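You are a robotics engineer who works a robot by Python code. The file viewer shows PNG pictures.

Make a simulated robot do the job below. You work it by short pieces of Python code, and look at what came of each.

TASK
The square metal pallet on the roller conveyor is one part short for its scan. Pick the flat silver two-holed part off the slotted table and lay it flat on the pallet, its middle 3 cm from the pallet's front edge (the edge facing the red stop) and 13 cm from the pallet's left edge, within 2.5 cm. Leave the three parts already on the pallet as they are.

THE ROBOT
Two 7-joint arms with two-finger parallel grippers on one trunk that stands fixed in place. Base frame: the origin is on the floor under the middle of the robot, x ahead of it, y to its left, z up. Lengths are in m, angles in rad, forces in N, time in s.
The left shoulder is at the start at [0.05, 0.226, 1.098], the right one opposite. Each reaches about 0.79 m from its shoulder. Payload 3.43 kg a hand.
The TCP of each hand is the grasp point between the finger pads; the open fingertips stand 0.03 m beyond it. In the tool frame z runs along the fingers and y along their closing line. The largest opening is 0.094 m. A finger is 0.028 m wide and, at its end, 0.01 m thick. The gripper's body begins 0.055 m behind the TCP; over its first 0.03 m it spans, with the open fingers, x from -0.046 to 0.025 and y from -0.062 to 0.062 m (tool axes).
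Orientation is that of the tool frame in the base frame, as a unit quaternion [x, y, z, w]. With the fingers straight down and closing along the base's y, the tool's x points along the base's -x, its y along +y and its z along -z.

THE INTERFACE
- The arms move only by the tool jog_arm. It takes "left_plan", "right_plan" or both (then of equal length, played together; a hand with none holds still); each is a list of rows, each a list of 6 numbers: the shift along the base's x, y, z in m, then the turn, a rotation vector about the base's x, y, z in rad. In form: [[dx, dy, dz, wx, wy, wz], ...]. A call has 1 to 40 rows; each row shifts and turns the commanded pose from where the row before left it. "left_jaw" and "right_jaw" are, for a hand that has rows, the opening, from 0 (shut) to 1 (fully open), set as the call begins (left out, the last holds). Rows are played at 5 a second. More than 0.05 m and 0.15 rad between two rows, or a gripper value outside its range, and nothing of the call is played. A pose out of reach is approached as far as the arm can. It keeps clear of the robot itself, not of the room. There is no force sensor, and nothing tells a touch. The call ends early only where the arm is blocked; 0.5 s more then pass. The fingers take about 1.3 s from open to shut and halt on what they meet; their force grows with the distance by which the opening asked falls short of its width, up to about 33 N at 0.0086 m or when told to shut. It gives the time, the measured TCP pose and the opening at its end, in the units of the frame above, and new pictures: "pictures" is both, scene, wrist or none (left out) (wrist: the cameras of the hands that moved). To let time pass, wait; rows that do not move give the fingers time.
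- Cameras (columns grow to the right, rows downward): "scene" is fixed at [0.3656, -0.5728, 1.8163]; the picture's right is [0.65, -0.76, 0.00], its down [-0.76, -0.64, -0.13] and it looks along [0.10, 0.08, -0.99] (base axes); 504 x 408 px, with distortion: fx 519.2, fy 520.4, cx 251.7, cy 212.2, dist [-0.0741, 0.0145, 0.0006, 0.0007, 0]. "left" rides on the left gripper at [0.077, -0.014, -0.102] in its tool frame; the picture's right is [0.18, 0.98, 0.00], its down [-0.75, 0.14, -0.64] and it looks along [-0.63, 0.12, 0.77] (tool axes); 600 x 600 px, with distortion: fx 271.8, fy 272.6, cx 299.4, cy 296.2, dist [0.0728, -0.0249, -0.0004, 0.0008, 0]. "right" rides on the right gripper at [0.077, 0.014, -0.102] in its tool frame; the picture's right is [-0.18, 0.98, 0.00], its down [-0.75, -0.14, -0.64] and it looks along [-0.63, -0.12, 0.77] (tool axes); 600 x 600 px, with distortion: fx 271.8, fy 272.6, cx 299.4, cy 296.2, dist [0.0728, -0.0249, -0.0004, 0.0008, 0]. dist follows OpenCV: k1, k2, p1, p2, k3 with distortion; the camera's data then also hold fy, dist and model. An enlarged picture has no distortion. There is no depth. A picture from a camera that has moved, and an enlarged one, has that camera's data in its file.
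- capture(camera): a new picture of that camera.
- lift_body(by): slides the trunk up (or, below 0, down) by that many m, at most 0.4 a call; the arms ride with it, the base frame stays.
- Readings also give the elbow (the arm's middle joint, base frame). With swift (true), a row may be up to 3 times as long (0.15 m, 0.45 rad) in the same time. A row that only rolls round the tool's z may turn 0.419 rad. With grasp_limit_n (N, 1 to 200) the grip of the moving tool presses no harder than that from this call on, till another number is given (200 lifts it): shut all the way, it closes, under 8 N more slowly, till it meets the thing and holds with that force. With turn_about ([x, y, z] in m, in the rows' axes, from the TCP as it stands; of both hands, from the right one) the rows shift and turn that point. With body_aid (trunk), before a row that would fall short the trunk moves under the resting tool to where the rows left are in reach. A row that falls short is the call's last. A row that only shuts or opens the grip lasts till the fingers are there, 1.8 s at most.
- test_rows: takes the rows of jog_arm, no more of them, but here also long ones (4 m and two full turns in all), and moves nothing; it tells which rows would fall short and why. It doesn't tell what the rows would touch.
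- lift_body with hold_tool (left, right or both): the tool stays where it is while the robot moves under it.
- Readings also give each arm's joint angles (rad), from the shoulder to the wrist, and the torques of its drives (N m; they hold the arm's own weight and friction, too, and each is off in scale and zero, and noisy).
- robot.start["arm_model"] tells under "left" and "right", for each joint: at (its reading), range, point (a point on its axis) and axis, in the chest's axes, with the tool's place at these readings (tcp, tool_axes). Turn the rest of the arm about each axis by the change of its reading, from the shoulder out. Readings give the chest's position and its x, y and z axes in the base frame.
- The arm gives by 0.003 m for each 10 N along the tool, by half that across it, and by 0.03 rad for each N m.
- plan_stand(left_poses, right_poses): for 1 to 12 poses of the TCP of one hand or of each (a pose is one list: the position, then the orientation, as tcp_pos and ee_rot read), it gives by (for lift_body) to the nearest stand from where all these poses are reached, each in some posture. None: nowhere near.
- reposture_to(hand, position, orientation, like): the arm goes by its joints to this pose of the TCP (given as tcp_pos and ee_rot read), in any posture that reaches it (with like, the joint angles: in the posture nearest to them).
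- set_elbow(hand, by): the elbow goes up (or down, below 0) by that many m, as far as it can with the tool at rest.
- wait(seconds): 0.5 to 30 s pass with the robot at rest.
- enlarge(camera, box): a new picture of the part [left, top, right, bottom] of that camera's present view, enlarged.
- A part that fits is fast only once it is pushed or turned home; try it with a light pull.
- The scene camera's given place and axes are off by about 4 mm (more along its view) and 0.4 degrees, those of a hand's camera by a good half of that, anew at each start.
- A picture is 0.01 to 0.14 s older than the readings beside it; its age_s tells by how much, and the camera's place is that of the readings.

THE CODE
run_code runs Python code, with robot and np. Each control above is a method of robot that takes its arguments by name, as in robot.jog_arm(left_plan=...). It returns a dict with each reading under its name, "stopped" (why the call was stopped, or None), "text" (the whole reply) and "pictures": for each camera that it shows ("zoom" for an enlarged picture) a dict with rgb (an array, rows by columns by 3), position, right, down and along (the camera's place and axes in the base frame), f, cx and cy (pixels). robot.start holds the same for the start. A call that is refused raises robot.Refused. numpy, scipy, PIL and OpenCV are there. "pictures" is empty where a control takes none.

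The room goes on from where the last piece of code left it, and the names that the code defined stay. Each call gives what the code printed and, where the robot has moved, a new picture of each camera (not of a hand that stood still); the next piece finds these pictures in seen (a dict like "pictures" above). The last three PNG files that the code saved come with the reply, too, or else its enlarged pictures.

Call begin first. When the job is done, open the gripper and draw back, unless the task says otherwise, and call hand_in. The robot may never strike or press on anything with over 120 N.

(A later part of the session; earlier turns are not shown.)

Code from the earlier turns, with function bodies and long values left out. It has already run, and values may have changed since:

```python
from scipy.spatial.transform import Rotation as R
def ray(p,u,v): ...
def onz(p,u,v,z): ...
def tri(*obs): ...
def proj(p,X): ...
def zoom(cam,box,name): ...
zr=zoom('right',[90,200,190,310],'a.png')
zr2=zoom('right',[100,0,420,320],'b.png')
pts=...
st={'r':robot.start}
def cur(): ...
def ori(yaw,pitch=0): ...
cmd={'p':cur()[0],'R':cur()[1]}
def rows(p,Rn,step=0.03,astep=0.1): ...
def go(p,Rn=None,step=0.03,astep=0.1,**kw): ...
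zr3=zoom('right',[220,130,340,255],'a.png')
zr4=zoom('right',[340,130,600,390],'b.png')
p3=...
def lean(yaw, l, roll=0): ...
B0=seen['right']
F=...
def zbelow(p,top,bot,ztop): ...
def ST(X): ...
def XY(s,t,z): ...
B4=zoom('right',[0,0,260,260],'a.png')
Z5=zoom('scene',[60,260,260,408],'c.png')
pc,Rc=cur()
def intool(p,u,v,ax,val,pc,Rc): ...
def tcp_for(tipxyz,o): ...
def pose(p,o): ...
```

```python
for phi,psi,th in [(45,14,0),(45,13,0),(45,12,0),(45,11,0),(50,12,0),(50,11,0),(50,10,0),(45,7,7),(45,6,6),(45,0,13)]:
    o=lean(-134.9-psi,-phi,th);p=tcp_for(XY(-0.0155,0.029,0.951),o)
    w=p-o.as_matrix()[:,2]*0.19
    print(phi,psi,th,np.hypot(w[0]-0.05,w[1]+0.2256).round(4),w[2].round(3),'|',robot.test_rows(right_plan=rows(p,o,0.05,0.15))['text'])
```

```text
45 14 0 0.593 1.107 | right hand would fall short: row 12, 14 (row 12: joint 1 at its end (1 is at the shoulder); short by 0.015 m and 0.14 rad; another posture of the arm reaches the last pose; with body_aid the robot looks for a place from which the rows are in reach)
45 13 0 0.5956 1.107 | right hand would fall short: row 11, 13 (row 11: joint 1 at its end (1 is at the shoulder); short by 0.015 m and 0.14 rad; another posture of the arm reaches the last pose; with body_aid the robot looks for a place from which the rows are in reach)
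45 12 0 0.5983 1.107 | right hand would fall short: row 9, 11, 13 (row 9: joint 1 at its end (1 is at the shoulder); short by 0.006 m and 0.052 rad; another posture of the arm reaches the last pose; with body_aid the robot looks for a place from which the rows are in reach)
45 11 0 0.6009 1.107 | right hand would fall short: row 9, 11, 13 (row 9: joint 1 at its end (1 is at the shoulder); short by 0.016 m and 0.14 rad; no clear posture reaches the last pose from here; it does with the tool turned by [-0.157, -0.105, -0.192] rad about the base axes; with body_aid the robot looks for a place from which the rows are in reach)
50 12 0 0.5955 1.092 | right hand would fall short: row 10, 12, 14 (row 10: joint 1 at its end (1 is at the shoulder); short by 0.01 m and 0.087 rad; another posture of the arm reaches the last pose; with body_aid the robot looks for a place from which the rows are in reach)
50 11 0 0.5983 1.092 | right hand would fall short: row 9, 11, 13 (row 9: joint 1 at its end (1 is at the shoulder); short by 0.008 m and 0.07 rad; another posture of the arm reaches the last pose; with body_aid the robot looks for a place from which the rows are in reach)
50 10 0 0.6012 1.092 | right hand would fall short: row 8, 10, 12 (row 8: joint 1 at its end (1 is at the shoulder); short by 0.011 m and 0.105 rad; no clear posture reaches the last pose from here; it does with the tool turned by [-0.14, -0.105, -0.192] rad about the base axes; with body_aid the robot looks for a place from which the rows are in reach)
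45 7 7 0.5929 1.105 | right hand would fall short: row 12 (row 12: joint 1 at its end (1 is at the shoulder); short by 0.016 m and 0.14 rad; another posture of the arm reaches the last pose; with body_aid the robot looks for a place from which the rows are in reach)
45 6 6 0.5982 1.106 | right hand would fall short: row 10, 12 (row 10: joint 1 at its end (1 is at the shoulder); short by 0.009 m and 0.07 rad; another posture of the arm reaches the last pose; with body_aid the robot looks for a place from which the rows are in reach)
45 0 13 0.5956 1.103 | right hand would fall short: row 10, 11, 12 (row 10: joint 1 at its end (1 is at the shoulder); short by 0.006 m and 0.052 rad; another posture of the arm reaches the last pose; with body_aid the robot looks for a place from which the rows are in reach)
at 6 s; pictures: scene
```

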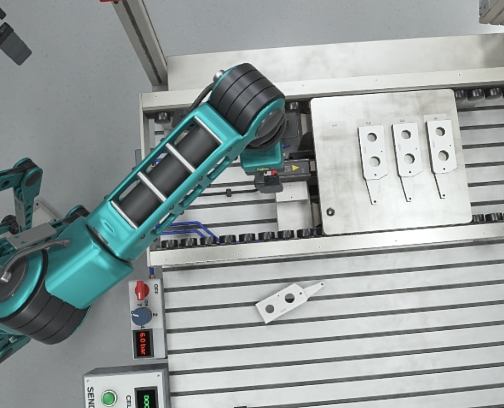

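```python
from scipy.optimize import least_squares
M=robot.start['arm_model']['right'];Q0=np.array(M['at']);RG=np.array(M['range'])
def fk(q,chest=None,allp=False):
    if chest is None: chest=np.array(st['r']['chest position'])
    Rr=np.eye(3);tt=np.zeros(3);ps=[]
    for i in range(7):
        a=np.array(M['axis'][i]);a=a/np.linalg.norm(a);p=np.array(M['point'][i])
        ps.append(Rr@p+tt+chest)
        Ri=R.from_rotvec(a*(q[i]-Q0[i])).as_matrix()
        tt=Rr@(p-Ri@p)+tt;Rr=Rr@Ri
    P=Rr@np.array(M['tcp'])+tt+chest;O=R.from_matrix(Rr@np.array(M['tool_axes']).T)
    return (P,O,ps) if allp else (P,O)
def ik(p,o,q0,w=0.002):
    def f(q):
        P,O=fk(q);return np.r_[P-p,0.2*(O*o.inv()).as_rotvec(),w*(q-q0)]
    s=least_squares(f,np.clip(q0,RG[:,0]+0.03,RG[:,1]-0.03),bounds=(RG[:,0]+0.02,RG[:,1]-0.02))
    return s.x,np.linalg.norm(s.fun[:6])
q=np.array(st['r']['right_joint angles']);print(fk(q)[0],cur()[0],st['r']['chest position'])
q2=np.array([q[0]+np.pi,np.pi-q[1],q[2]-np.pi,*q[3:]]);print(q2,fk(q2)[0])
poses={'pick':(tcp_for([0.381,-0.637,0.81],lean(-22,10)),lean(-22,10)),
'pick158':(tcp_for([0.381,-0.637,0.81],lean(158,-10)),lean(158,-10)),
'put':(tcp_for(XY(-0.31,-0.10,0.81),lean(-145,10)),lean(-145,10)),
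'regrasp':(tcp_for(XY(-0.32,-0.10,0.82),lean(-145,-50)),lean(-145,-50)),
'place':(tcp_for(XY(0,0.028,0.962),lean(-148,-50)),lean(-148,-50))}
rng=np.random.default_rng(0)
for k,(p,o) in poses.items():
    print(k)
    for seed in ([2.2,0.7,-2.0,0.9,-1,1.5,-1],[2.0,0.7,1.4,0.9,1,1.5,0],[1.5,0.7,-1.4,0.9,-1.5,1.5,0],[-0.5,2.2,0.4,0.9,-1,1.5,-1]):
        qq,e=ik(p,o,np.array(seed,float));print('  ',qq.round(2),round(e,4),fk(qq,allp=True)[2][3].round(3))
```

```text
[ 0.52932465 -0.47058031  1.12017857] [ 0.5295 -0.4701  1.1201] [0.0005, -0.0007, 1.0969]
[ 2.42459265  0.69459265 -2.61059265  0.915      -0.941       1.56
 -2.443     ] [ 0.52921439 -0.47063536  1.12019362]
pick
   [ 1.96  1.56 -2.21  1.32 -1.54  1.16 -2.98] 0.0032 [ 0.073 -0.53   1.093]
   [1.71 0.35 1.95 1.31 1.5  1.14 1.88] 0.0001 [ 0.328 -0.347  1.129]
   [ 1.32  1.56 -1.56  1.32 -1.55  1.17 -2.98] 0.0032 [ 0.072 -0.53   1.092]
   [-0.66  1.59  0.4   1.32 -1.53  1.15 -2.98] 0.0033 [ 0.073 -0.53   1.096]
pick158
   [ 1.98  1.56 -2.23  1.31 -1.52  1.16  0.13] 0.0001 [ 0.074 -0.53   1.094]
   [ 1.84  0.4   2.08  1.31  1.31  1.01 -1.24] 0.0001 [ 0.316 -0.361  1.159]
   [ 1.33  1.56 -1.56  1.31 -1.53  1.17  0.13] 0.0 [ 0.073 -0.53   1.091]
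   [-0.5   1.91 -0.2   1.31 -1.02  0.84  0.01] 0.0001 [ 0.114 -0.514  1.174]
put
   [ 1.99  1.51 -2.28  1.17 -1.58  1.41 -0.95] 0.0 [ 0.086 -0.529  1.099]
   [ 1.97  0.58  2.25  1.17  0.58  0.91 -1.86] 0.0001 [ 0.282 -0.406  1.18 ]
   [ 1.33  1.52 -1.57  1.17 -1.63  1.45 -0.95] 0.0 [ 0.083 -0.529  1.089]
   [-0.6   1.8   0.03  1.17 -1.29  1.23 -0.97] 0.0 [ 0.106 -0.522  1.144]
regrasp
   [ 1.77  1.6  -2.55  0.68 -0.03  1.36 -2.  ] 0.0003 [ 0.056 -0.53   1.081]
   [ 1.74  1.21  2.53  0.67  1.24  1.6  -2.34] 0.0001 [ 0.149 -0.514  1.097]
   [ 1.1   1.59 -1.94  0.67  0.03  1.37 -2.02] 0.0002 [ 0.06  -0.53   1.084]
   [-0.47  1.29  0.48  0.67 -0.85  1.48 -1.75] 0.0 [ 0.032 -0.521  1.022]
place
   [ 1.65  0.98 -1.79  0.47 -0.6   1.18 -1.26] 0.0 [ 0.235 -0.469  1.108]
   [ 1.77  0.58  2.2   0.47  1.71  1.41 -1.64] 0.0001 [ 0.294 -0.405  1.135]
   [ 1.42  0.96 -1.03  0.47 -1.19  1.29 -1.17] 0.0001 [ 0.237 -0.466  1.079]
   [-1.13  2.33  0.04  0.62  0.55  1.09 -1.56] 0.0066 [ 0.248 -0.447  1.168]
at 6 s; pictures: none, as the robot has not moved
```

```python
o=lean(158,-10);p=tcp_for([0.381,-0.637,0.81],o)-o.as_matrix()[:,2]*0.2
print(p,(o*cmd['R'].inv()).as_rotvec())
t=robot.test_rows(right_plan=rows(p,o))['text'];print(t)
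if t.startswith('every'): r=go(p,o,right_jaw=0.72)
```

```text
[ 0.34396913 -0.62203856  1.03650578] [ 0.36525533 -0.24175723 -2.71000545]
every row is in reach
tcp [ 0.3433 -0.621   1.0367] err [-0.0007  0.001   0.0002] rot err [ 0.005 -0.004 -0.003] w 0.068 q [0.187, 2.077, -0.403, 1.405, -1.052, 1.309, 0.051] elbow [0.0443, -0.4943, 1.2392]
at 12 s; pictures: scene, right
```

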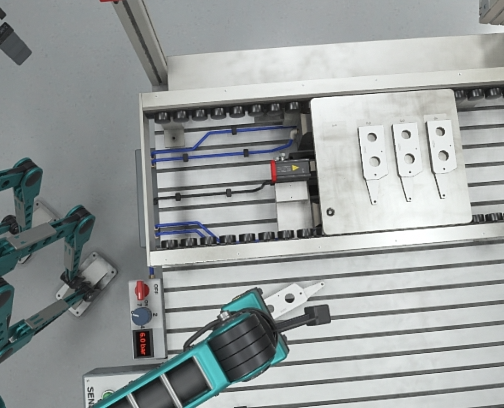

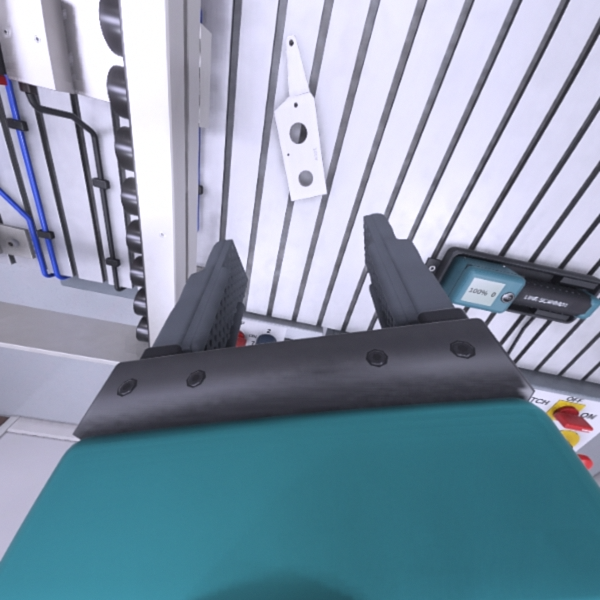

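```python
C0=seen['right']
C1=zoom('right',[205,20,395,210],'a.png')
C2=zoom('right',[400,200,600,400],'b.png')
C3=zoom('right',[120,0,340,260],'c.png')
```

```text
at 12 s; pictures: a.png, b.png, c.png
```

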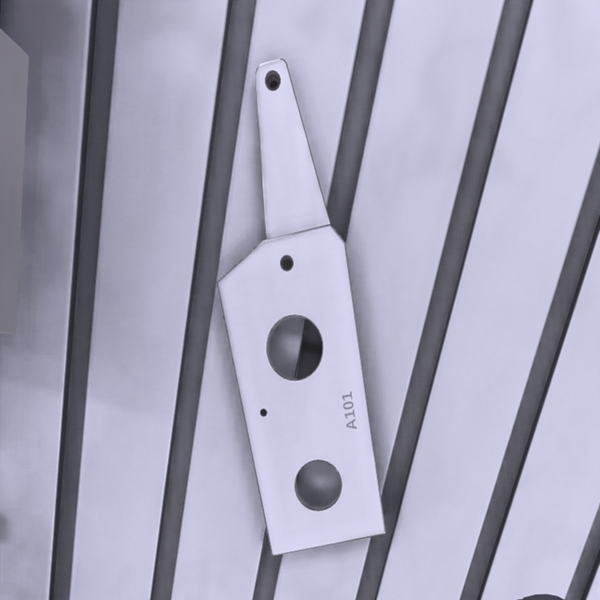

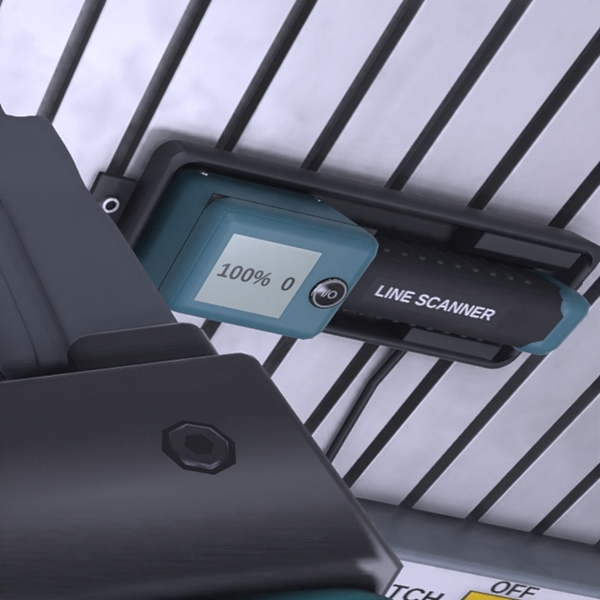

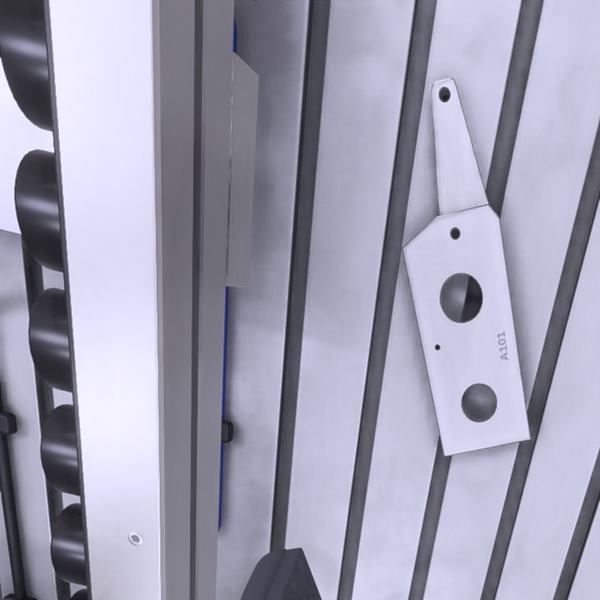

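```python
c1={'h1':(318,485),'h2':(294.5,347.5),'s1':(263.5,412.5),'s2':(286.5,262.5),'tip':(272.5,80),'cA':(385,533),'cB':(273,555),'cC':(218,283)}
OBS={}
for k in c1: OBS[k]=[(zr,*pts[k][1]),(zr3,*p3[k]),(C1,*c1[k])]
OBS['h1'].append((B4,254.5,312.5));OBS['cA'].append((B4,199,302))
OBS['riv1']=[(B4,273,232),(zr4,166,78),(C3,135.5,538.5)]
OBS['riv2']=[(B4,452,552),(zr4,36.5,395)]
for k in F: OBS['P'+k]=F[k][:2]
def corr(p,x):
    Rm=np.c_[p['right'],p['down'],p['along']];Rn=Rm@R.from_rotvec(x[:3]).as_matrix()
    q=dict(p);q['right'],q['down'],q['along']=Rn.T;q['position']=p['position']+Rm@x[3:6];return q
def tri_raw(obs):
    A=np.zeros((3,3));b=np.zeros(3);rs=[]
    for p,u,v in obs:
        o,d=ray(p,u,v);Mx=np.eye(3)-np.outer(d,d);A+=Mx;b+=Mx@o;rs.append((o,Mx))
    X=np.linalg.solve(A,b);return X,np.concatenate([Mx@(X-o) for o,Mx in rs])
def res(x):
    out=[tri_raw([(corr(p,x),u,v) for p,u,v in o])[1]/0.0008 for o in OBS.values()]
    return np.r_[np.concatenate(out),x[:3]/0.004,x[3:]/0.0025]
s=least_squares(res,np.zeros(6),x_scale=0.003);XC=s.x;print(XC.round(4),s.cost,0.5*np.sum(res(np.zeros(6))**2))
PT={}
for k,o in OBS.items():
    X,e=tri_raw([(corr(p,XC),u,v) for p,u,v in o]);PT[k]=X
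    print(k,X.round(4),ST(X),np.abs(e).max().round(4),'raw',tri(*o)[0])
print('scanner',[ST(onz(C2,u,v,0.81)) for u,v in [(110,205),(165,138),(598,245)]])
print('display',[ST(onz(C2,235,234,z)) for z in (0.85,0.88,0.91)])
```

```text
[-0.0043 -0.0006 -0.0008 -0.     -0.0013 -0.0004] 28.97354320999904 31.78429587236674
h1 [ 0.3617 -0.6289  0.8222] [-0.2459 -0.096   0.8222] 0.0022 raw [ 0.3616 -0.6289  0.8212]
h2 [ 0.4021 -0.6453  0.821 ] [-0.229  -0.0558  0.821 ] 0.0005 raw [ 0.4022 -0.6455  0.8196]
s1 [ 0.392  -0.6262  0.8215] [-0.2226 -0.0765  0.8215] 0.0006 raw [ 0.3921 -0.6263  0.8202]
s2 [ 0.4228 -0.6556  0.8219] [-0.2217 -0.0339  0.8219] 0.0007 raw [ 0.423  -0.6558  0.8202]
tip [ 0.4624 -0.6761  0.8176] [-0.2083  0.0086  0.8176] 0.0007 raw [ 0.4629 -0.6766  0.8154]
cA [ 0.3359 -0.6406  0.8213] [-0.2724 -0.1061  0.8213] 0.0018 raw [ 0.3357 -0.6406  0.8202]
cB [ 0.3516 -0.6032  0.8204] [-0.2349 -0.1213  0.8204] 0.0005 raw [ 0.3515 -0.6032  0.8193]
cC [ 0.4303 -0.6344  0.8216] [-0.2014 -0.0435  0.8216] 0.0007 raw [ 0.4306 -0.6346  0.8201]
riv1 [ 0.3981 -0.5238  0.9446] [-0.1457 -0.1445  0.9446] 0.0018 raw [ 0.3982 -0.5238  0.9448]
riv2 [ 0.4932 -0.6195  0.9464] [-0.1464 -0.0095  0.9464] 0.0008 raw [ 0.4935 -0.6195  0.9462]
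P2h1 [ 0.6916 -0.5666  0.9632] [0.0311 0.0937 0.9632] 0.0003 raw [ 0.6912 -0.5661  0.9638]
P2h2 [ 0.6536 -0.5875  0.9737] [-0.0106  0.0815  0.9737] 0.0003 raw [ 0.6527 -0.5863  0.9752]
P2tip [ 0.6174 -0.6526  0.9454] [-0.0822  0.1018  0.9454] 0.0003 raw [ 0.6164 -0.6501  0.9475]
P2s2 [ 0.6128 -0.5713  1.0085] [-0.0279  0.0412  1.0085] 0.0001 raw [ 0.5999 -0.5551  1.0275]
P3h1 [ 0.733  -0.6078  0.9637] [0.0311 0.152  0.9637] 0.0001 raw [ 0.7305 -0.6056  0.9659]
P3tip [ 0.6569 -0.6882  0.9532] [-0.0795  0.1549  0.9532] 0.0005 raw [ 0.6521 -0.6797  0.9598]
Pbush [ 0.5525 -0.6012  0.9412] [-0.0916  0.0196  0.9412] 0.0 raw [ 0.5529 -0.6019  0.9403]
Plab1a [ 0.6344 -0.5194  0.9434] [0.0241 0.0198 0.9434] 0.0004 raw [ 0.6355 -0.5199  0.9421]
Plab1b [ 0.6613 -0.5469  0.9482] [0.0236 0.0583 0.9482] 0.0004 raw [ 0.6625 -0.5475  0.947 ]
scanner [array([-0.4336, -0.1674,  0.81  ]), array([-0.442 , -0.1339,  0.81  ]), array([-0.6469, -0.1368,  0.81  ])]
display [array([-0.4634, -0.1545,  0.85  ]), array([-0.4414, -0.1445,  0.88  ]), array([-0.4194, -0.1345,  0.91  ])]
at 12 s; pictures: none, as the robot has not moved
```

```python
o=lean(158,-10);G1=np.array([0.3854,-0.6388,0.813]);pg=tcp_for(G1,o);az=o.as_matrix()[:,2]
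print(robot.test_rows(right_plan=rows(pg,o))['text'])
r=go(pg-az*0.12,o,step=0.02)
r=go(pg-az*0.045,o,step=0.012)
```

```text
every row is in reach
tcp [ 0.3618 -0.6276  0.9605] err [ 0.0006  0.0014 -0.0002] rot err [ 0.003 -0.001  0.   ] w 0.068 q [0.061, 1.955, -0.386, 1.398, -1.138, 1.171, 0.079] elbow [0.0633, -0.5127, 1.2021]
tcp [ 0.3729 -0.632   0.8857] err [-0.0004  0.0019 -0.0012] rot err [ 0.003 -0.003  0.001] w 0.068 q [-0.15, 1.812, -0.25, 1.349, -1.248, 1.068, 0.101] elbow [0.0759, -0.5224, 1.1605]
at 15 s; pictures: scene, right
```

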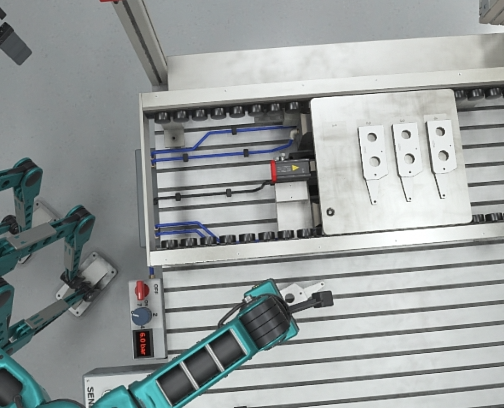

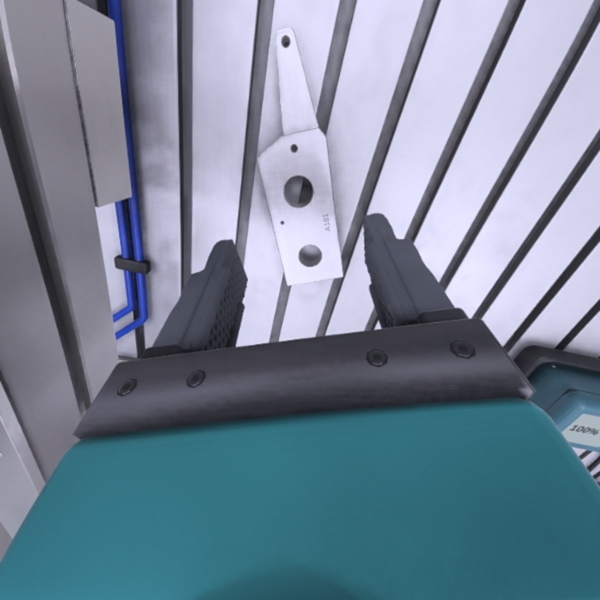

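```python
D0=seen['right'];D1=zoom('right',[210,110,400,300],'a.png')
for k in ('h1','h2','cA','cB','cC','s1','s2'): print(k,proj(D1,PT[k]).round(1))
```

```text
h1 [311.7 456.5]
h2 [274.9 247.2]
cA [415.3 520.4]
cB [240.6 542.6]
cC [142.6 144.2]
s1 [223.4 344.3]
s2 [260.4 113.4]
at 15 s; pictures: a.png
```

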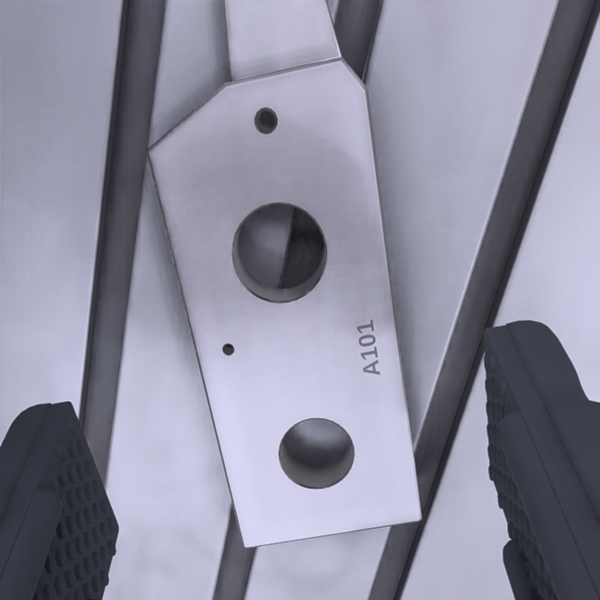

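```python
d1={'h1':(316.5,453),'h2':(279.5,252),'s1':(228.5,349.5),'s2':(266,120),'cA':(421,520),'cB':(245,547),'cC':(148,150)}
for k in d1: OBS[k].append((D1,*d1[k]))
s=least_squares(res,XC,x_scale=0.003);XC=s.x;print(XC.round(4),s.cost)
for k in c1:
    X,e=tri_raw([(corr(p,XC),u,v) for p,u,v in OBS[k]]);PT[k]=X;print(k,X.round(4),np.abs(e).max().round(4))
pc,Rc=cur()
for k in d1: print(k,Rc.inv().apply(onz(corr(D1,XC),*d1[k],0.8205)-pc).round(4))
```

```text
[-0.0052  0.0014  0.0011 -0.001  -0.002  -0.0001] 31.499517568352328
h1 [ 0.3619 -0.6293  0.8202] 0.0024
h2 [ 0.4021 -0.6454  0.8199] 0.0005
s1 [ 0.3919 -0.6262  0.8205] 0.0006
s2 [ 0.4228 -0.6557  0.8208] 0.0007
tip [ 0.4627 -0.6763  0.8162] 0.0006
cA [ 0.3359 -0.6409  0.8196] 0.0017
cB [ 0.3515 -0.6032  0.8197] 0.0006
cC [ 0.4304 -0.6345  0.8205] 0.0007
h1 [-0.0217  0.0022  0.0623]
h2 [0.0201 0.0019 0.0698]
s1 [ 0.0034 -0.012   0.0669]
s2 [0.0425 0.0037 0.0738]
cA [-0.0415  0.0229  0.0587]
cB [-0.0417 -0.0181  0.0589]
cC [ 0.0417 -0.0188  0.0737]
at 15 s; pictures: none, as the robot has not moved
```

```python
r=go(pg+np.array([0,-0.0015,0.001]),o,step=0.007)
r=robot.jog_arm(right_plan=[[0]*6],right_jaw=0.0,grasp_limit_n=20);st['r']=r
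print(r['right_gripper_width'],r['right_tcp_pos'],r['stopped'])
```

```text
tcp [ 0.3807 -0.6364  0.8437] err [0.0001 0.0019 0.0002] rot err [ 0.003 -0.003  0.001] w 0.068 q [-0.499, 1.765, 0.023, 1.278, -1.258, 0.995, 0.084] elbow [0.0945, -0.5257, 1.1394]
0.0416 [0.3808, -0.6365, 0.844] None
at 18 s; pictures: scene, right
```

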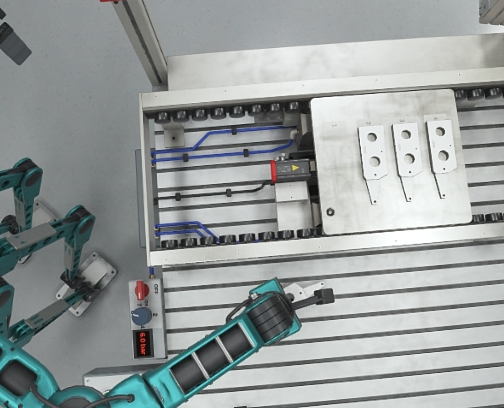

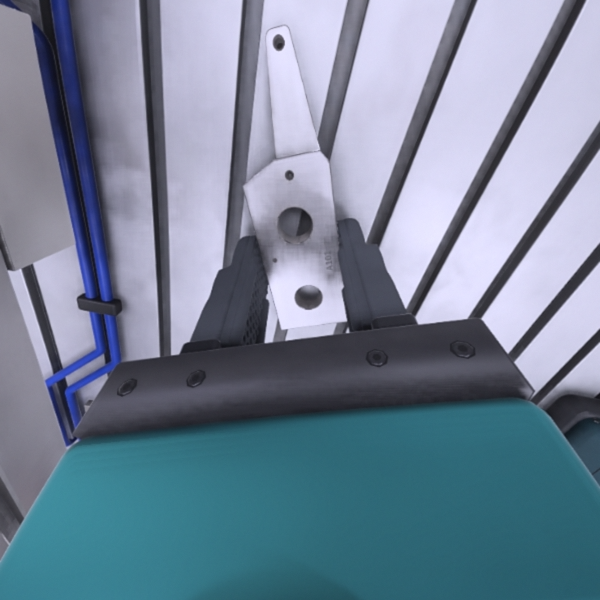

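```python
E0=seen['right'];Pg1,Rg1=cur();cmd_g1=cmd['p'].copy()
for a,b in [((235,234),(581,412)),((196,300),(559,434))]:
    X,e=tri((C2,*a),(D0,*b));print(ST(X),e)
r=go(cmd['p']+[0,0,0.025],step=0.008)
```

```text
[-0.4562 -0.1519  0.8593] [0.0006, 0.0006]
[-0.4592 -0.1808  0.8575] [0.0017, 0.0017]
tcp [ 0.3817 -0.6361  0.8685] err [ 0.0011  0.0022 -0.    ] rot err [ 0.001 -0.003 -0.002] w 0.0416 q [-0.335, 1.768, -0.068, 1.297, -1.279, 1.061, 0.091] elbow [0.0873, -0.523, 1.145]
at 19 s; pictures: scene, right
```

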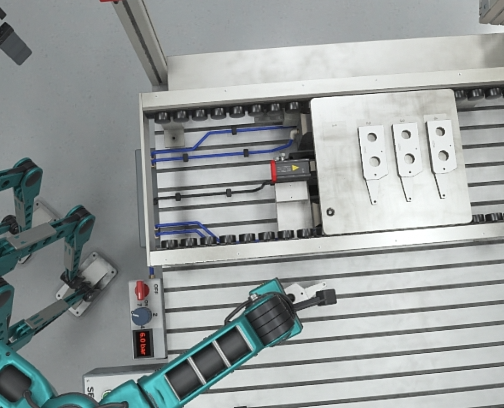

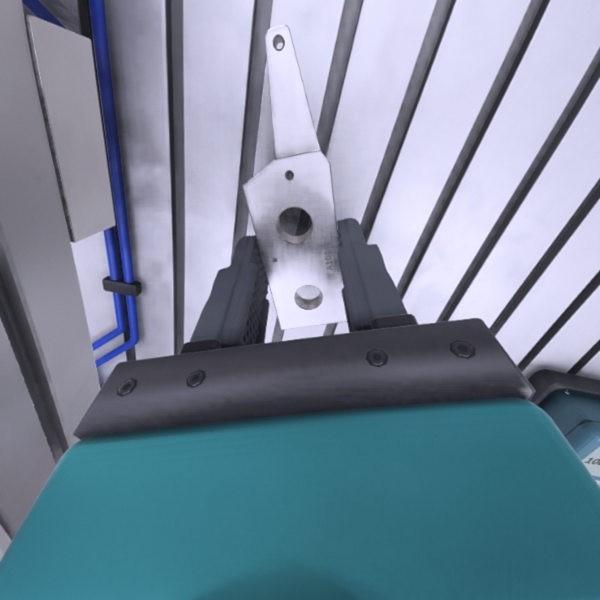

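```python
G2=XY(-0.275,-0.06,0.814)
o1=cmd['R'];o2=lean(20,-10)
pa=tcp_for(G2,o1);pa[2]=cmd_g1[2]+0.06
pb=tcp_for(G2,o2);pb[2]=cmd_g1[2]+0.06
r=go(pa,o1,step=0.015)
t=robot.test_rows(right_plan=rows(pb,o2))['text'];print(t)
if t.startswith('every'): r=go(pb,o2)
```

```text
tcp [ 0.3622 -0.6702  0.9037] err [0.0003 0.0028 0.0002] rot err [ 0.003 -0.003 -0.001] w 0.0416 q [-0.122, 1.78, -0.22, 1.197, -1.232, 1.159, -0.042] elbow [0.0768, -0.5226, 1.1515]
every row is in reach
tcp [ 0.3733 -0.6723  0.9042] err [0.0017 0.0009 0.0007] rot err [ 0.003 -0.005 -0.   ] w 0.0416 q [-0.878, 2.133, -0.024, 0.86, -0.745, 1.286, 2.19] elbow [0.1855, -0.4824, 1.1833]
at 26 s; pictures: scene, right
```

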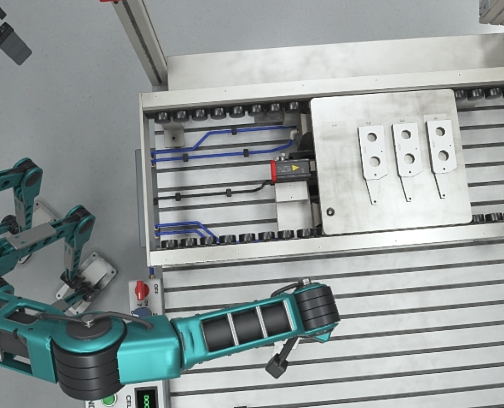

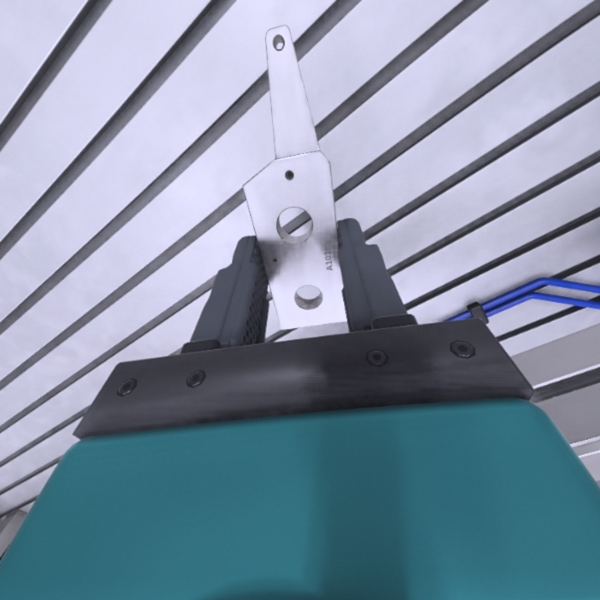

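```python
pd=pb.copy();pd[2]=cmd_g1[2]+0.006
t=robot.test_rows(right_plan=rows(pd-[0,0,0.007],o2,0.01))['text'];print(t)
if t.startswith('every'):
    r=go(pd,o2,step=0.01)
    dz=cur()[0][2]-Pg1[2];print(dz)
    r=go(pd-[0,0,dz+0.0003],o2,step=0.002)
```

```text
every row is in reach
tcp [ 0.3734 -0.6708  0.8538] err [0.0018 0.0024 0.0043] rot err [-0.004 -0.007  0.003] w 0.0006 q [-1.056, 2.126, 0.04, 0.834, -0.696, 1.185, 2.183] elbow [0.2016, -0.4821, 1.1578]
0.009800000000000031
tcp [ 0.3734 -0.6707  0.8535] err [0.0018 0.0025 0.0141] rot err [-0.008 -0.007  0.003] w 0.0006 q [-1.077, 2.128, 0.052, 0.819, -0.689, 1.185, 2.178] elbow [0.2029, -0.4842, 1.1555]
at 30 s; pictures: scene, right
```

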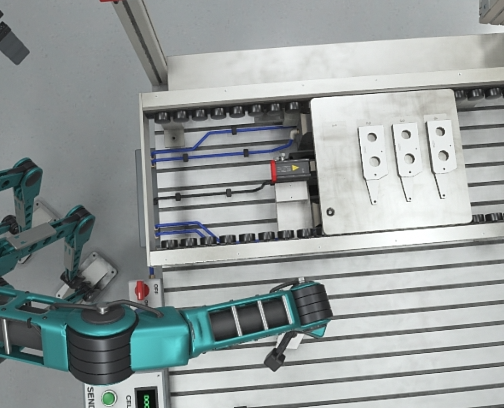

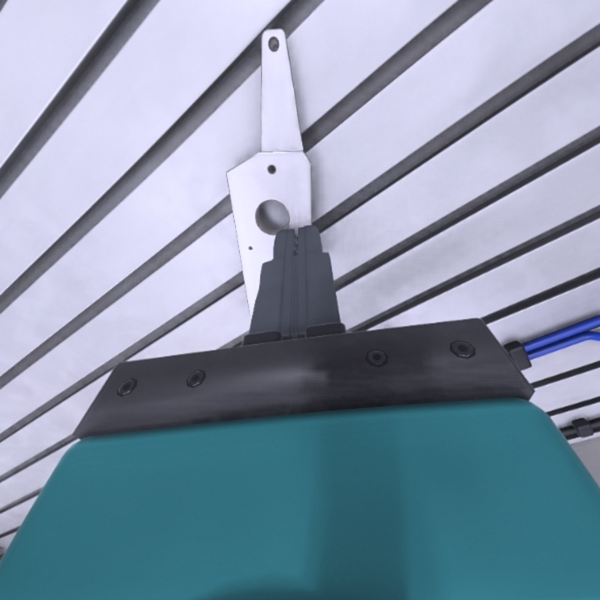

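```python
print(st['r']['right_joint torques'])
r=go(cmd['p']+[0,0,0.06],o2,step=0.01)
print(st['r']['right_joint torques'])
r=go(cmd['p']+[0,0,0.01],o2,step=0.01,right_jaw=0.72)
r=robot.wait(seconds=1);st['r']=r
H1=zoom('right',[180,40,420,330],'a.png')
```

```text
[1.28, 3.14, 2.33, 0.5, 0.95, -1.6, -0.07]
tcp [ 0.3716 -0.671   0.8995] err [0.     0.0022 0.0001] rot err [-0.006 -0.001  0.002] w 0.0 q [-0.892, 2.119, 0.009, 0.867, -0.784, 1.281, 2.21] elbow [0.1867, -0.4859, 1.1827]
[9.93, 9.0, 2.73, -4.55, -0.2, 0.24, -0.13]
tcp [ 0.3719 -0.6716  0.9101] err [0.0003 0.0016 0.0007] rot err [-0.006 -0.001  0.002] w 0.068 q [-0.86, 2.124, -0.003, 0.869, -0.789, 1.3, 2.208] elbow [0.1857, -0.4838, 1.1878]
at 34 s; pictures: scene, right, a.png
```

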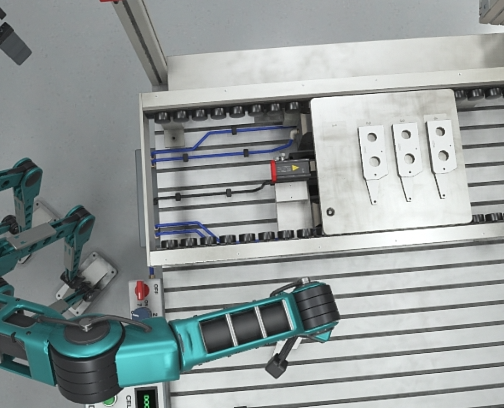

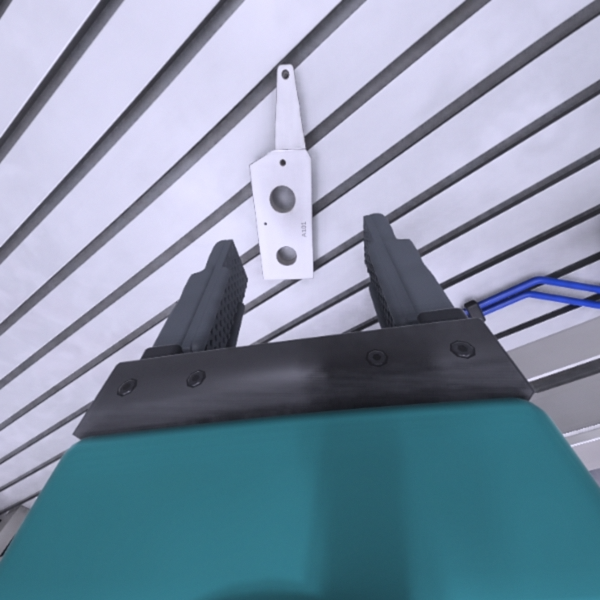

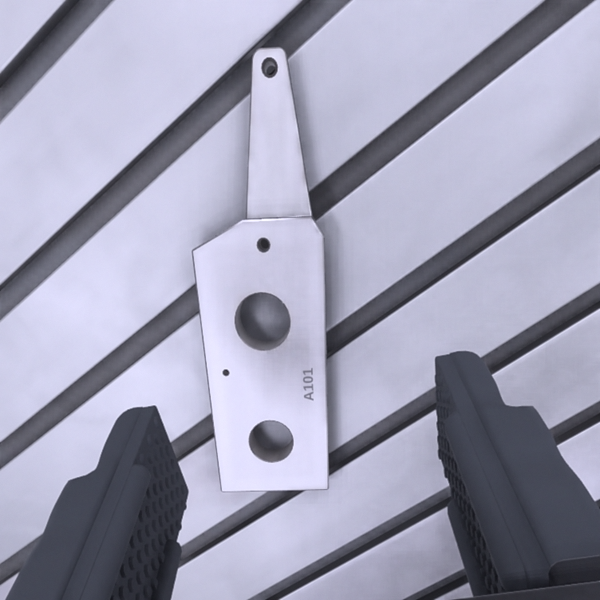

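```python
h1={'h1':(271,441),'h2':(262.5,321),'s1':(226,372.5),'s2':(263.5,244.5),'cA':(329,489),'cB':(221,491),'cC':(192,250)}
# part model frame: a along the axis from the blunt end toward the tip, b to its left
def fit2d(src,dst):
    src=np.array(src);dst=np.array(dst);a=src-src.mean(0);b=dst-dst.mean(0)
    ang=np.arctan2((a[:,0]*b[:,1]-a[:,1]*b[:,0]).sum(),(a*b).sum());Rm=np.array([[np.cos(ang),-np.sin(ang)],[np.sin(ang),np.cos(ang)]])
    t=dst.mean(0)-Rm@src.mean(0);sc=np.sqrt((b**2).sum()/(a**2).sum())
    return t,np.degrees(ang),sc,np.abs(src@Rm.T+t-dst).max()
c0=(PT['cA']+PT['cB'])[:2]/2;ang0=np.radians(-22.2);Ra=np.array([[np.cos(ang0),-np.sin(ang0)],[np.sin(ang0),np.cos(ang0)]])
MOD={k:Ra.T@(PT[k][:2]-c0) for k in c1};print({k:v.round(4) for k,v in MOD.items()})
def partpose(p,px,z):
    return fit2d([MOD[k] for k in px],[onz(corr(p,XC),*px[k],z)[:2] for k in px])
print(partpose(H1,h1,0.8205))
pc,Rc=cur()
for nm,uv in [('Lfront',(155,407)),('Lback',(188,492)),('Rfront',(436,356)),('Rback',(437,438))]: print(nm,intool(corr(H1,XC),*uv,1,0.034*(1 if nm[0]=='R' else -1),pc,Rc),intool(corr(H1,XC),*uv,2,0.03,pc,Rc))
```

```text
{'h1': array([0.0197, 0.0002]), 'h2': array([0.063 , 0.0005]), 's1': array([0.0463, 0.0144]), 's2': array([ 0.086 , -0.0012]), 'tip': array([ 0.1307, -0.0053]), 'cA': array([-0.0001, -0.0204]), 'cB': array([0.0001, 0.0204]), 'cC': array([0.085 , 0.0212])}
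(array([ 0.4152625 , -0.67749538]), np.float64(-168.20818388488274), np.float64(0.998107352975069), np.float64(0.0005675656394338313))
Lfront [ 0.0145 -0.034   0.0293] [ 0.0141 -0.0343  0.03  ]
Lback [-0.0123 -0.034   0.0294] [-0.0127 -0.0342  0.03  ]
Rfront [0.0172 0.034  0.0249] [0.0147 0.0348 0.03  ]
Rback [-0.0066  0.034   0.0281] [-0.0079  0.0343  0.03  ]
at 34 s; pictures: none, as the robot has not moved
```

```python
B2c,yaw2,_,_=partpose(H1,h1,0.8205);ax2=np.array([np.cos(np.radians(yaw2)),np.sin(np.radians(yaw2))])
CORN=np.array([-0.014,0,0.03])
def tcp_c(c,o): return np.array(c)-o.apply(CORN)
o3=lean(yaw2,-45);Gc=np.r_[B2c+0.058*ax2,0.8105];p3g=tcp_c(Gc,o3);print(p3g,ST(Gc),ST(p3g-0.19*o3.as_matrix()[:,2]))
r=go([0.35,-0.66,1.02],lean(20,0))
for y in (105,yaw2):
    t=robot.test_rows(right_plan=rows([0.35,-0.66,1.02],lean(y,0)))['text'];print(t)
    assert t.startswith('every')
    r=go([0.35,-0.66,1.02],lean(y,0),astep=0.14)
ph=p3g+[0,0,0.12]
t=robot.test_rows(right_plan=rows(ph,o3))['text'];print(t)
assert t.startswith('every')
r=go(ph,o3)
```

```text
[ 0.34741154 -0.69166007  0.8416127 ] [-0.291  -0.0556  0.8105] [-0.4127 -0.1356  0.976 ]
tcp [ 0.3515 -0.6584  1.02  ] err [0.0015 0.0016 0.    ] rot err [-0.004 -0.003 -0.003] w 0.068 q [-0.278, 2.115, -0.232, 1.049, -0.843, 1.417, 2.229] elbow [0.1118, -0.4888, 1.2423]
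every row is in reach
tcp [ 0.3506 -0.658   1.0211] err [0.0006 0.002  0.0011] rot err [ 0.003 -0.002  0.002] w 0.068 q [-0.253, 2.007, -0.065, 1.037, -1.033, 1.515, 0.799] elbow [0.1013, -0.5019, 1.2159]
every row is in reach
tcp [ 0.3507 -0.6578  1.0207] err [0.0007 0.0022 0.0007] rot err [0.004 0.004 0.002] w 0.068 q [-0.265, 1.929, 0.087, 1.035, -1.176, 1.592, -0.679] elbow [0.0957, -0.5097, 1.1982]
every row is in reach
tcp [ 0.3472 -0.6915  0.9623] err [-0.0002  0.0002  0.0007] rot err [ 0.002  0.004 -0.003] w 0.068 q [0.867, 1.857, -1.183, 1.169, -0.552, 0.956, -1.183] elbow [0.0002, -0.5203, 1.1475]
at 42 s; pictures: scene, right
```

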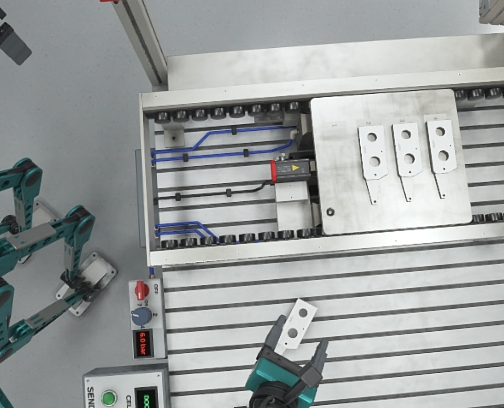

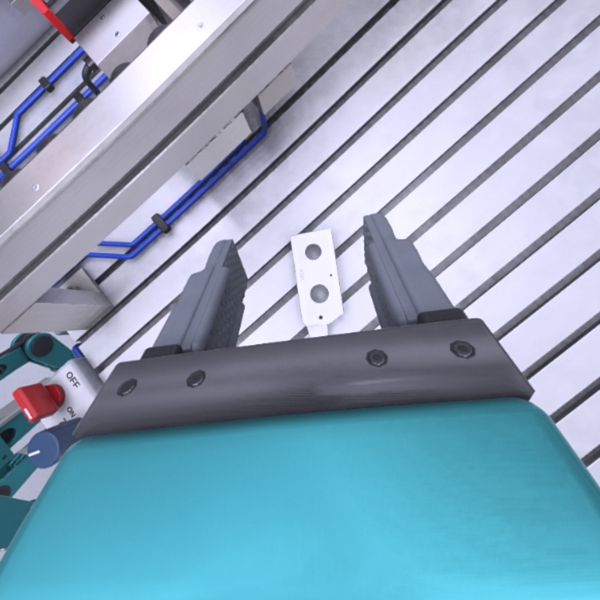

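```python
def path_rows(wps,step=0.05,astep=0.15):
    sv=dict(cmd);out=[];idx=[]
    for p,o_ in wps:
        out+=rows(p,o_,step,astep);cmd['p']=np.array(p);cmd['R']=o_;idx.append(len(out))
    cmd.update(sv);return out,idx
def place_pose(psi,tmid,th=0,dz=0,phi=45,a=0.058):
    y=-134.9-psi;o_=lean(y,-phi,th);axx=np.array([np.cos(np.radians(y)),np.sin(np.radians(y)),0])
    c=XY(-0.0155,tmid,0.950+dz)-axx*(0.0675-a)
    return tcp_c(c,o_),o_
for psi,tm in [(12,0.024),(14,0.024),(16,0.024),(18,0.024)]:
    pp,op=place_pose(psi,tm);w=pp-0.19*op.as_matrix()[:,2]
    up=p3g.copy();up[2]=pp[2]+0.02
    rw,idx=path_rows([(p3g,o3),(up,o3),(pp+[0,0,0.02],op),(pp,op)])
    print(psi,np.hypot(w[0]-0.0505,w[1]+0.2263).round(4),w[2].round(3),idx,robot.test_rows(right_plan=rw)['text'])
J0=seen['right'];J1=zoom('right',[250,215,380,345],'a.png')
```

```text
12 0.5972 1.115 [3, 7, 13, 14] every row is in reach
14 0.5926 1.115 [3, 7, 13, 14] every row is in reach
16 0.5881 1.115 [3, 7, 13, 14] every row is in reach
18 0.5836 1.115 [3, 7, 13, 14] every row is in reach
at 42 s; pictures: scene, a.png
```

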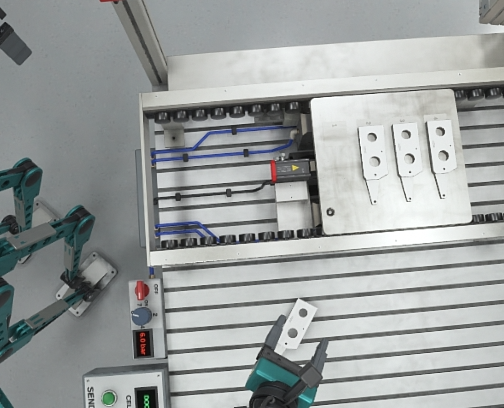

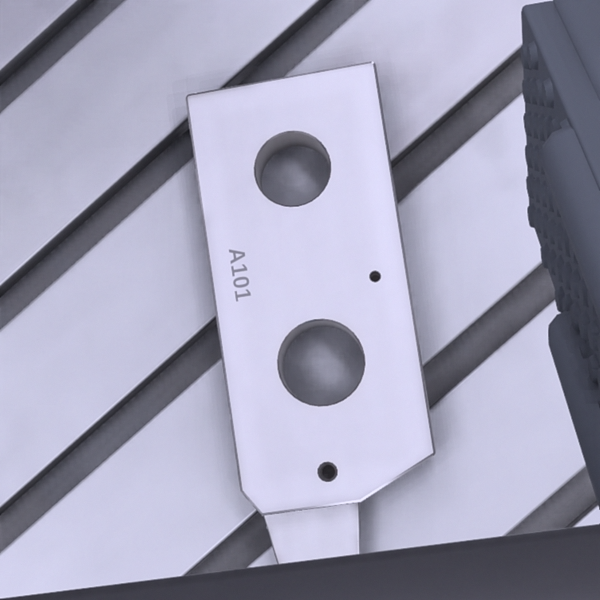

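```python
j1={'h1':(292.5,168.5),'h2':(321,362.5),'s1':(375,276),'s2':(327.5,471.5),'cA':(187,95),'cB':(375,62),'cC':(435,454)}
print(partpose(J1,j1,0.8205))
for k in j1: print(k,tri((corr(J1,XC),*j1[k]),(corr(H1,XC),*h1[k])))
r=go(p3g+[0,0,0.06],o3,step=0.015)
r=go(p3g+[0,0,0.022],o3,step=0.01)
print(r['right_joint torques'])
```

```text
(array([ 0.41734696, -0.67825254]), np.float64(-168.32733119790495), np.float64(0.9958434465236018), np.float64(0.0005360422293380629))
h1 (array([ 0.3996, -0.6818,  0.811 ]), [0.0003, 0.0003])
h2 (array([ 0.3566, -0.6911,  0.8096]), [0.0006, 0.0006])
s1 (array([ 0.3762, -0.7017,  0.8114]), [0.0005, 0.0005])
s2 (array([ 0.3326, -0.6941,  0.8097]), [0.0006, 0.0006])
cA (array([ 0.4161, -0.6561,  0.8098]), [0.0001, 0.0001])
cB (array([ 0.4238, -0.6985,  0.8128]), [0.0003, 0.0003])
cC (array([ 0.3381, -0.717 ,  0.8115]), [0.0006, 0.0006])
tcp [ 0.3484 -0.6902  0.9026] err [0.001  0.0015 0.001 ] rot err [ 0.002  0.004 -0.001] w 0.068 q [0.892, 1.798, -1.367, 1.152, -0.417, 0.853, -1.335] elbow [0.0145, -0.5256, 1.1293]
tcp [ 0.3498 -0.6899  0.8636] err [ 0.0024  0.0018 -0.    ] rot err [ 0.003  0.004 -0.   ] w 0.068 q [0.901, 1.74, -1.477, 1.11, -0.304, 0.805, -1.454] elbow [0.025, -0.5267, 1.118]
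[3.43, 9.55, 5.51, -2.46, 0.55, -0.1, -0.1]
at 44 s; pictures: scene, right
```

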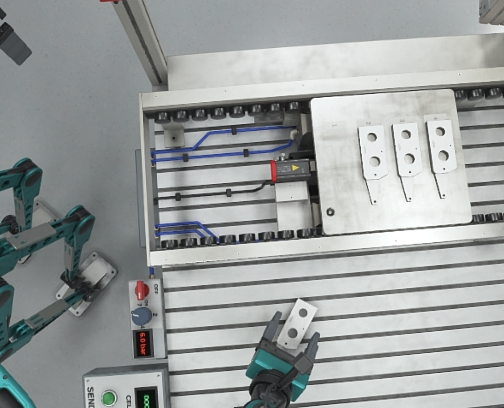

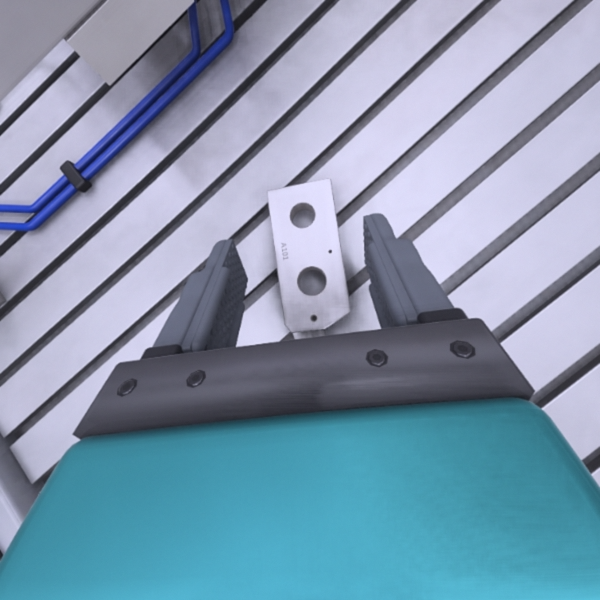

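```python
K1=zoom('right',[230,165,400,335],'a.png')
off=np.array([-0.0005,-0.002,0])
r=go(p3g+off+[0,0,0.005],o3,step=0.005);print(r['right_joint torques'])
e0=cur()[0][2]-cmd['p'][2]
for dz in (0.003,0.0015,0.0,-0.0015,-0.003):
    r=go(p3g+off+[0,0,dz],o3);print(dz,r['right_joint torques'])
    if cur()[0][2]-cmd['p'][2]-e0>0.0012: break
```

```text
tcp [ 0.3466 -0.6915  0.8468] err [-0.0003  0.0022  0.0002] rot err [ 0.003  0.006 -0.   ] w 0.068 q [0.899, 1.705, -1.522, 1.07, -0.244, 0.801, -1.511] elbow [0.0317, -0.531, 1.1118]
[2.92, 9.87, 5.43, -2.41, 0.58, -0.06, -0.1]
tcp [ 0.3476 -0.6919  0.8448] err [0.0007 0.0018 0.0002] rot err [ 0.001  0.006 -0.001] w 0.068 q [0.897, 1.703, -1.529, 1.066, -0.236, 0.798, -1.518] elbow [0.0349, -0.5312, 1.1118]
0.003 [2.88, 9.01, 5.06, -2.61, 0.54, -0.04, -0.15]
tcp [ 0.3471 -0.6943  0.8424] err [ 0.0002 -0.0006 -0.0007] rot err [ 0.001  0.006 -0.001] w 0.068 q [0.897, 1.7, -1.532, 1.065, -0.229, 0.798, -1.524] elbow [0.0349, -0.5312, 1.1118]
0.0015 [2.96, 9.14, 5.29, -2.86, 0.59, -0.09, -0.13]
tcp [ 0.346  -0.6932  0.8418] err [-0.0009  0.0005  0.0002] rot err [ 0.001  0.006 -0.001] w 0.068 q [0.895, 1.696, -1.536, 1.063, -0.223, 0.796, -1.531] elbow [0.0403, -0.5302, 1.1103]
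0.0 [2.86, 9.11, 5.32, -2.54, 0.59, -0.01, -0.12]
tcp [ 0.3464 -0.6929  0.8406] err [-0.0005  0.0008  0.0005] rot err [ 0.004  0.004 -0.002] w 0.068 q [0.895, 1.695, -1.539, 1.059, -0.216, 0.796, -1.536] elbow [0.0403, -0.5302, 1.1103]
-0.0015 [2.8, 8.76, 4.86, -2.5, 0.52, 0.02, -0.2]
tcp [ 0.3462 -0.6929  0.8404] err [-0.0007  0.0008  0.0018] rot err [ 0.004  0.002 -0.002] w 0.0679 q [0.895, 1.693, -1.543, 1.056, -0.209, 0.798, -1.539] elbow [0.0371, -0.5296, 1.1101]
-0.003 [2.39, 8.16, 4.37, -2.44, 0.21, 0.14, -0.23]
at 48 s; pictures: scene, right, a.png
```

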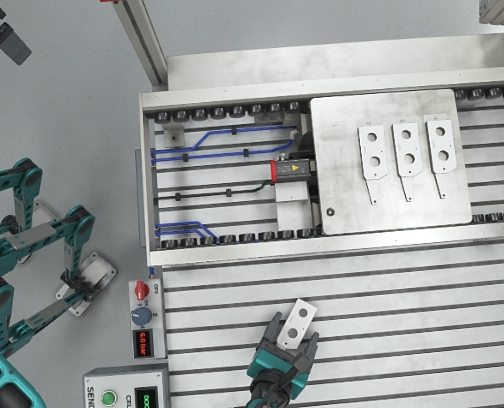

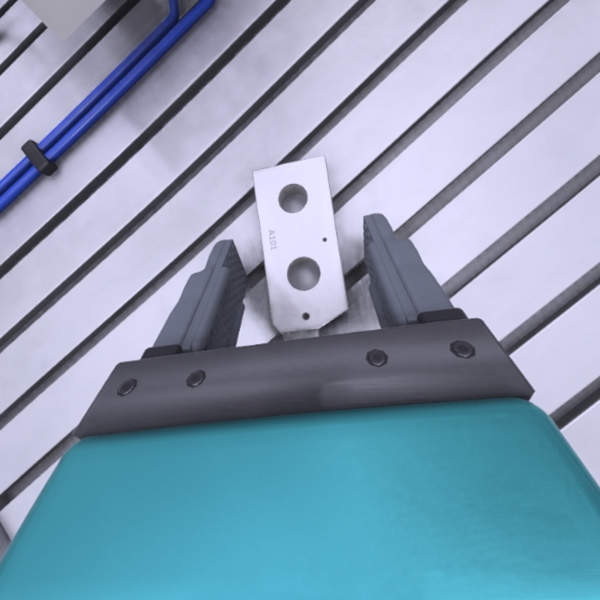

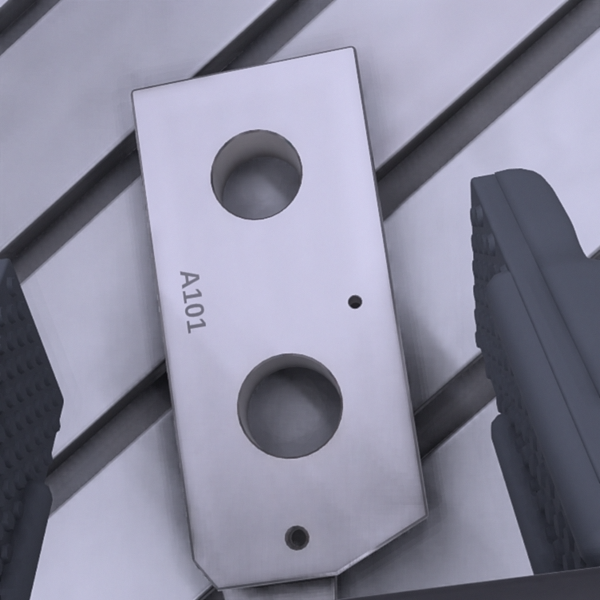

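```python
r=go(p3g+off+[0,0,-0.0003],o3)
r=robot.jog_arm(right_plan=[[0]*6],right_jaw=0.0,grasp_limit_n=12);st['r']=r;print(r['right_gripper_width'],r['right_tcp_pos'])
r=robot.jog_arm(right_plan=[[0]*6]*3,right_jaw=0.0,grasp_limit_n=200);st['r']=r;print(r['right_gripper_width'],r['right_tcp_pos'],r['right_joint torques'])
Pg2,Rg2=cur();cmd_g2=cmd['p'].copy()
BOX=[215,130,395,345]
L0=zoom('right',BOX,'a.png')
r=go(cmd['p']+[0,0,0.007],o3,step=0.003);print(r['right_joint torques'])
L1=zoom('right',BOX,'b.png')
r=robot.wait(seconds=12);st['r']=r;print(r['right_gripper_width'])
L2=zoom('right',BOX,'c.png')
```

```text
tcp [ 0.3471 -0.6918  0.8411] err [ 0.0002  0.0019 -0.0002] rot err [-0.001  0.008 -0.002] w 0.0679 q [0.894, 1.696, -1.534, 1.065, -0.225, 0.794, -1.529] elbow [0.0358, -0.5307, 1.1078]
0.0417 [0.3476, -0.6931, 0.841]
0.0413 [0.3476, -0.6931, 0.841] [3.14, 9.47, 5.47, -2.33, 0.53, 0.04, -0.11]
tcp [ 0.3486 -0.6921  0.8481] err [ 0.0017  0.0016 -0.0002] rot err [ 0.003  0.006 -0.   ] w 0.0413 q [0.894, 1.705, -1.515, 1.066, -0.248, 0.806, -1.506] elbow [0.0346, -0.5316, 1.1116]
[3.25, 9.83, 5.87, -2.46, 0.64, 0.06, -0.1]
0.0413
at 65 s; pictures: scene, right, a.png, b.png, c.png
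```

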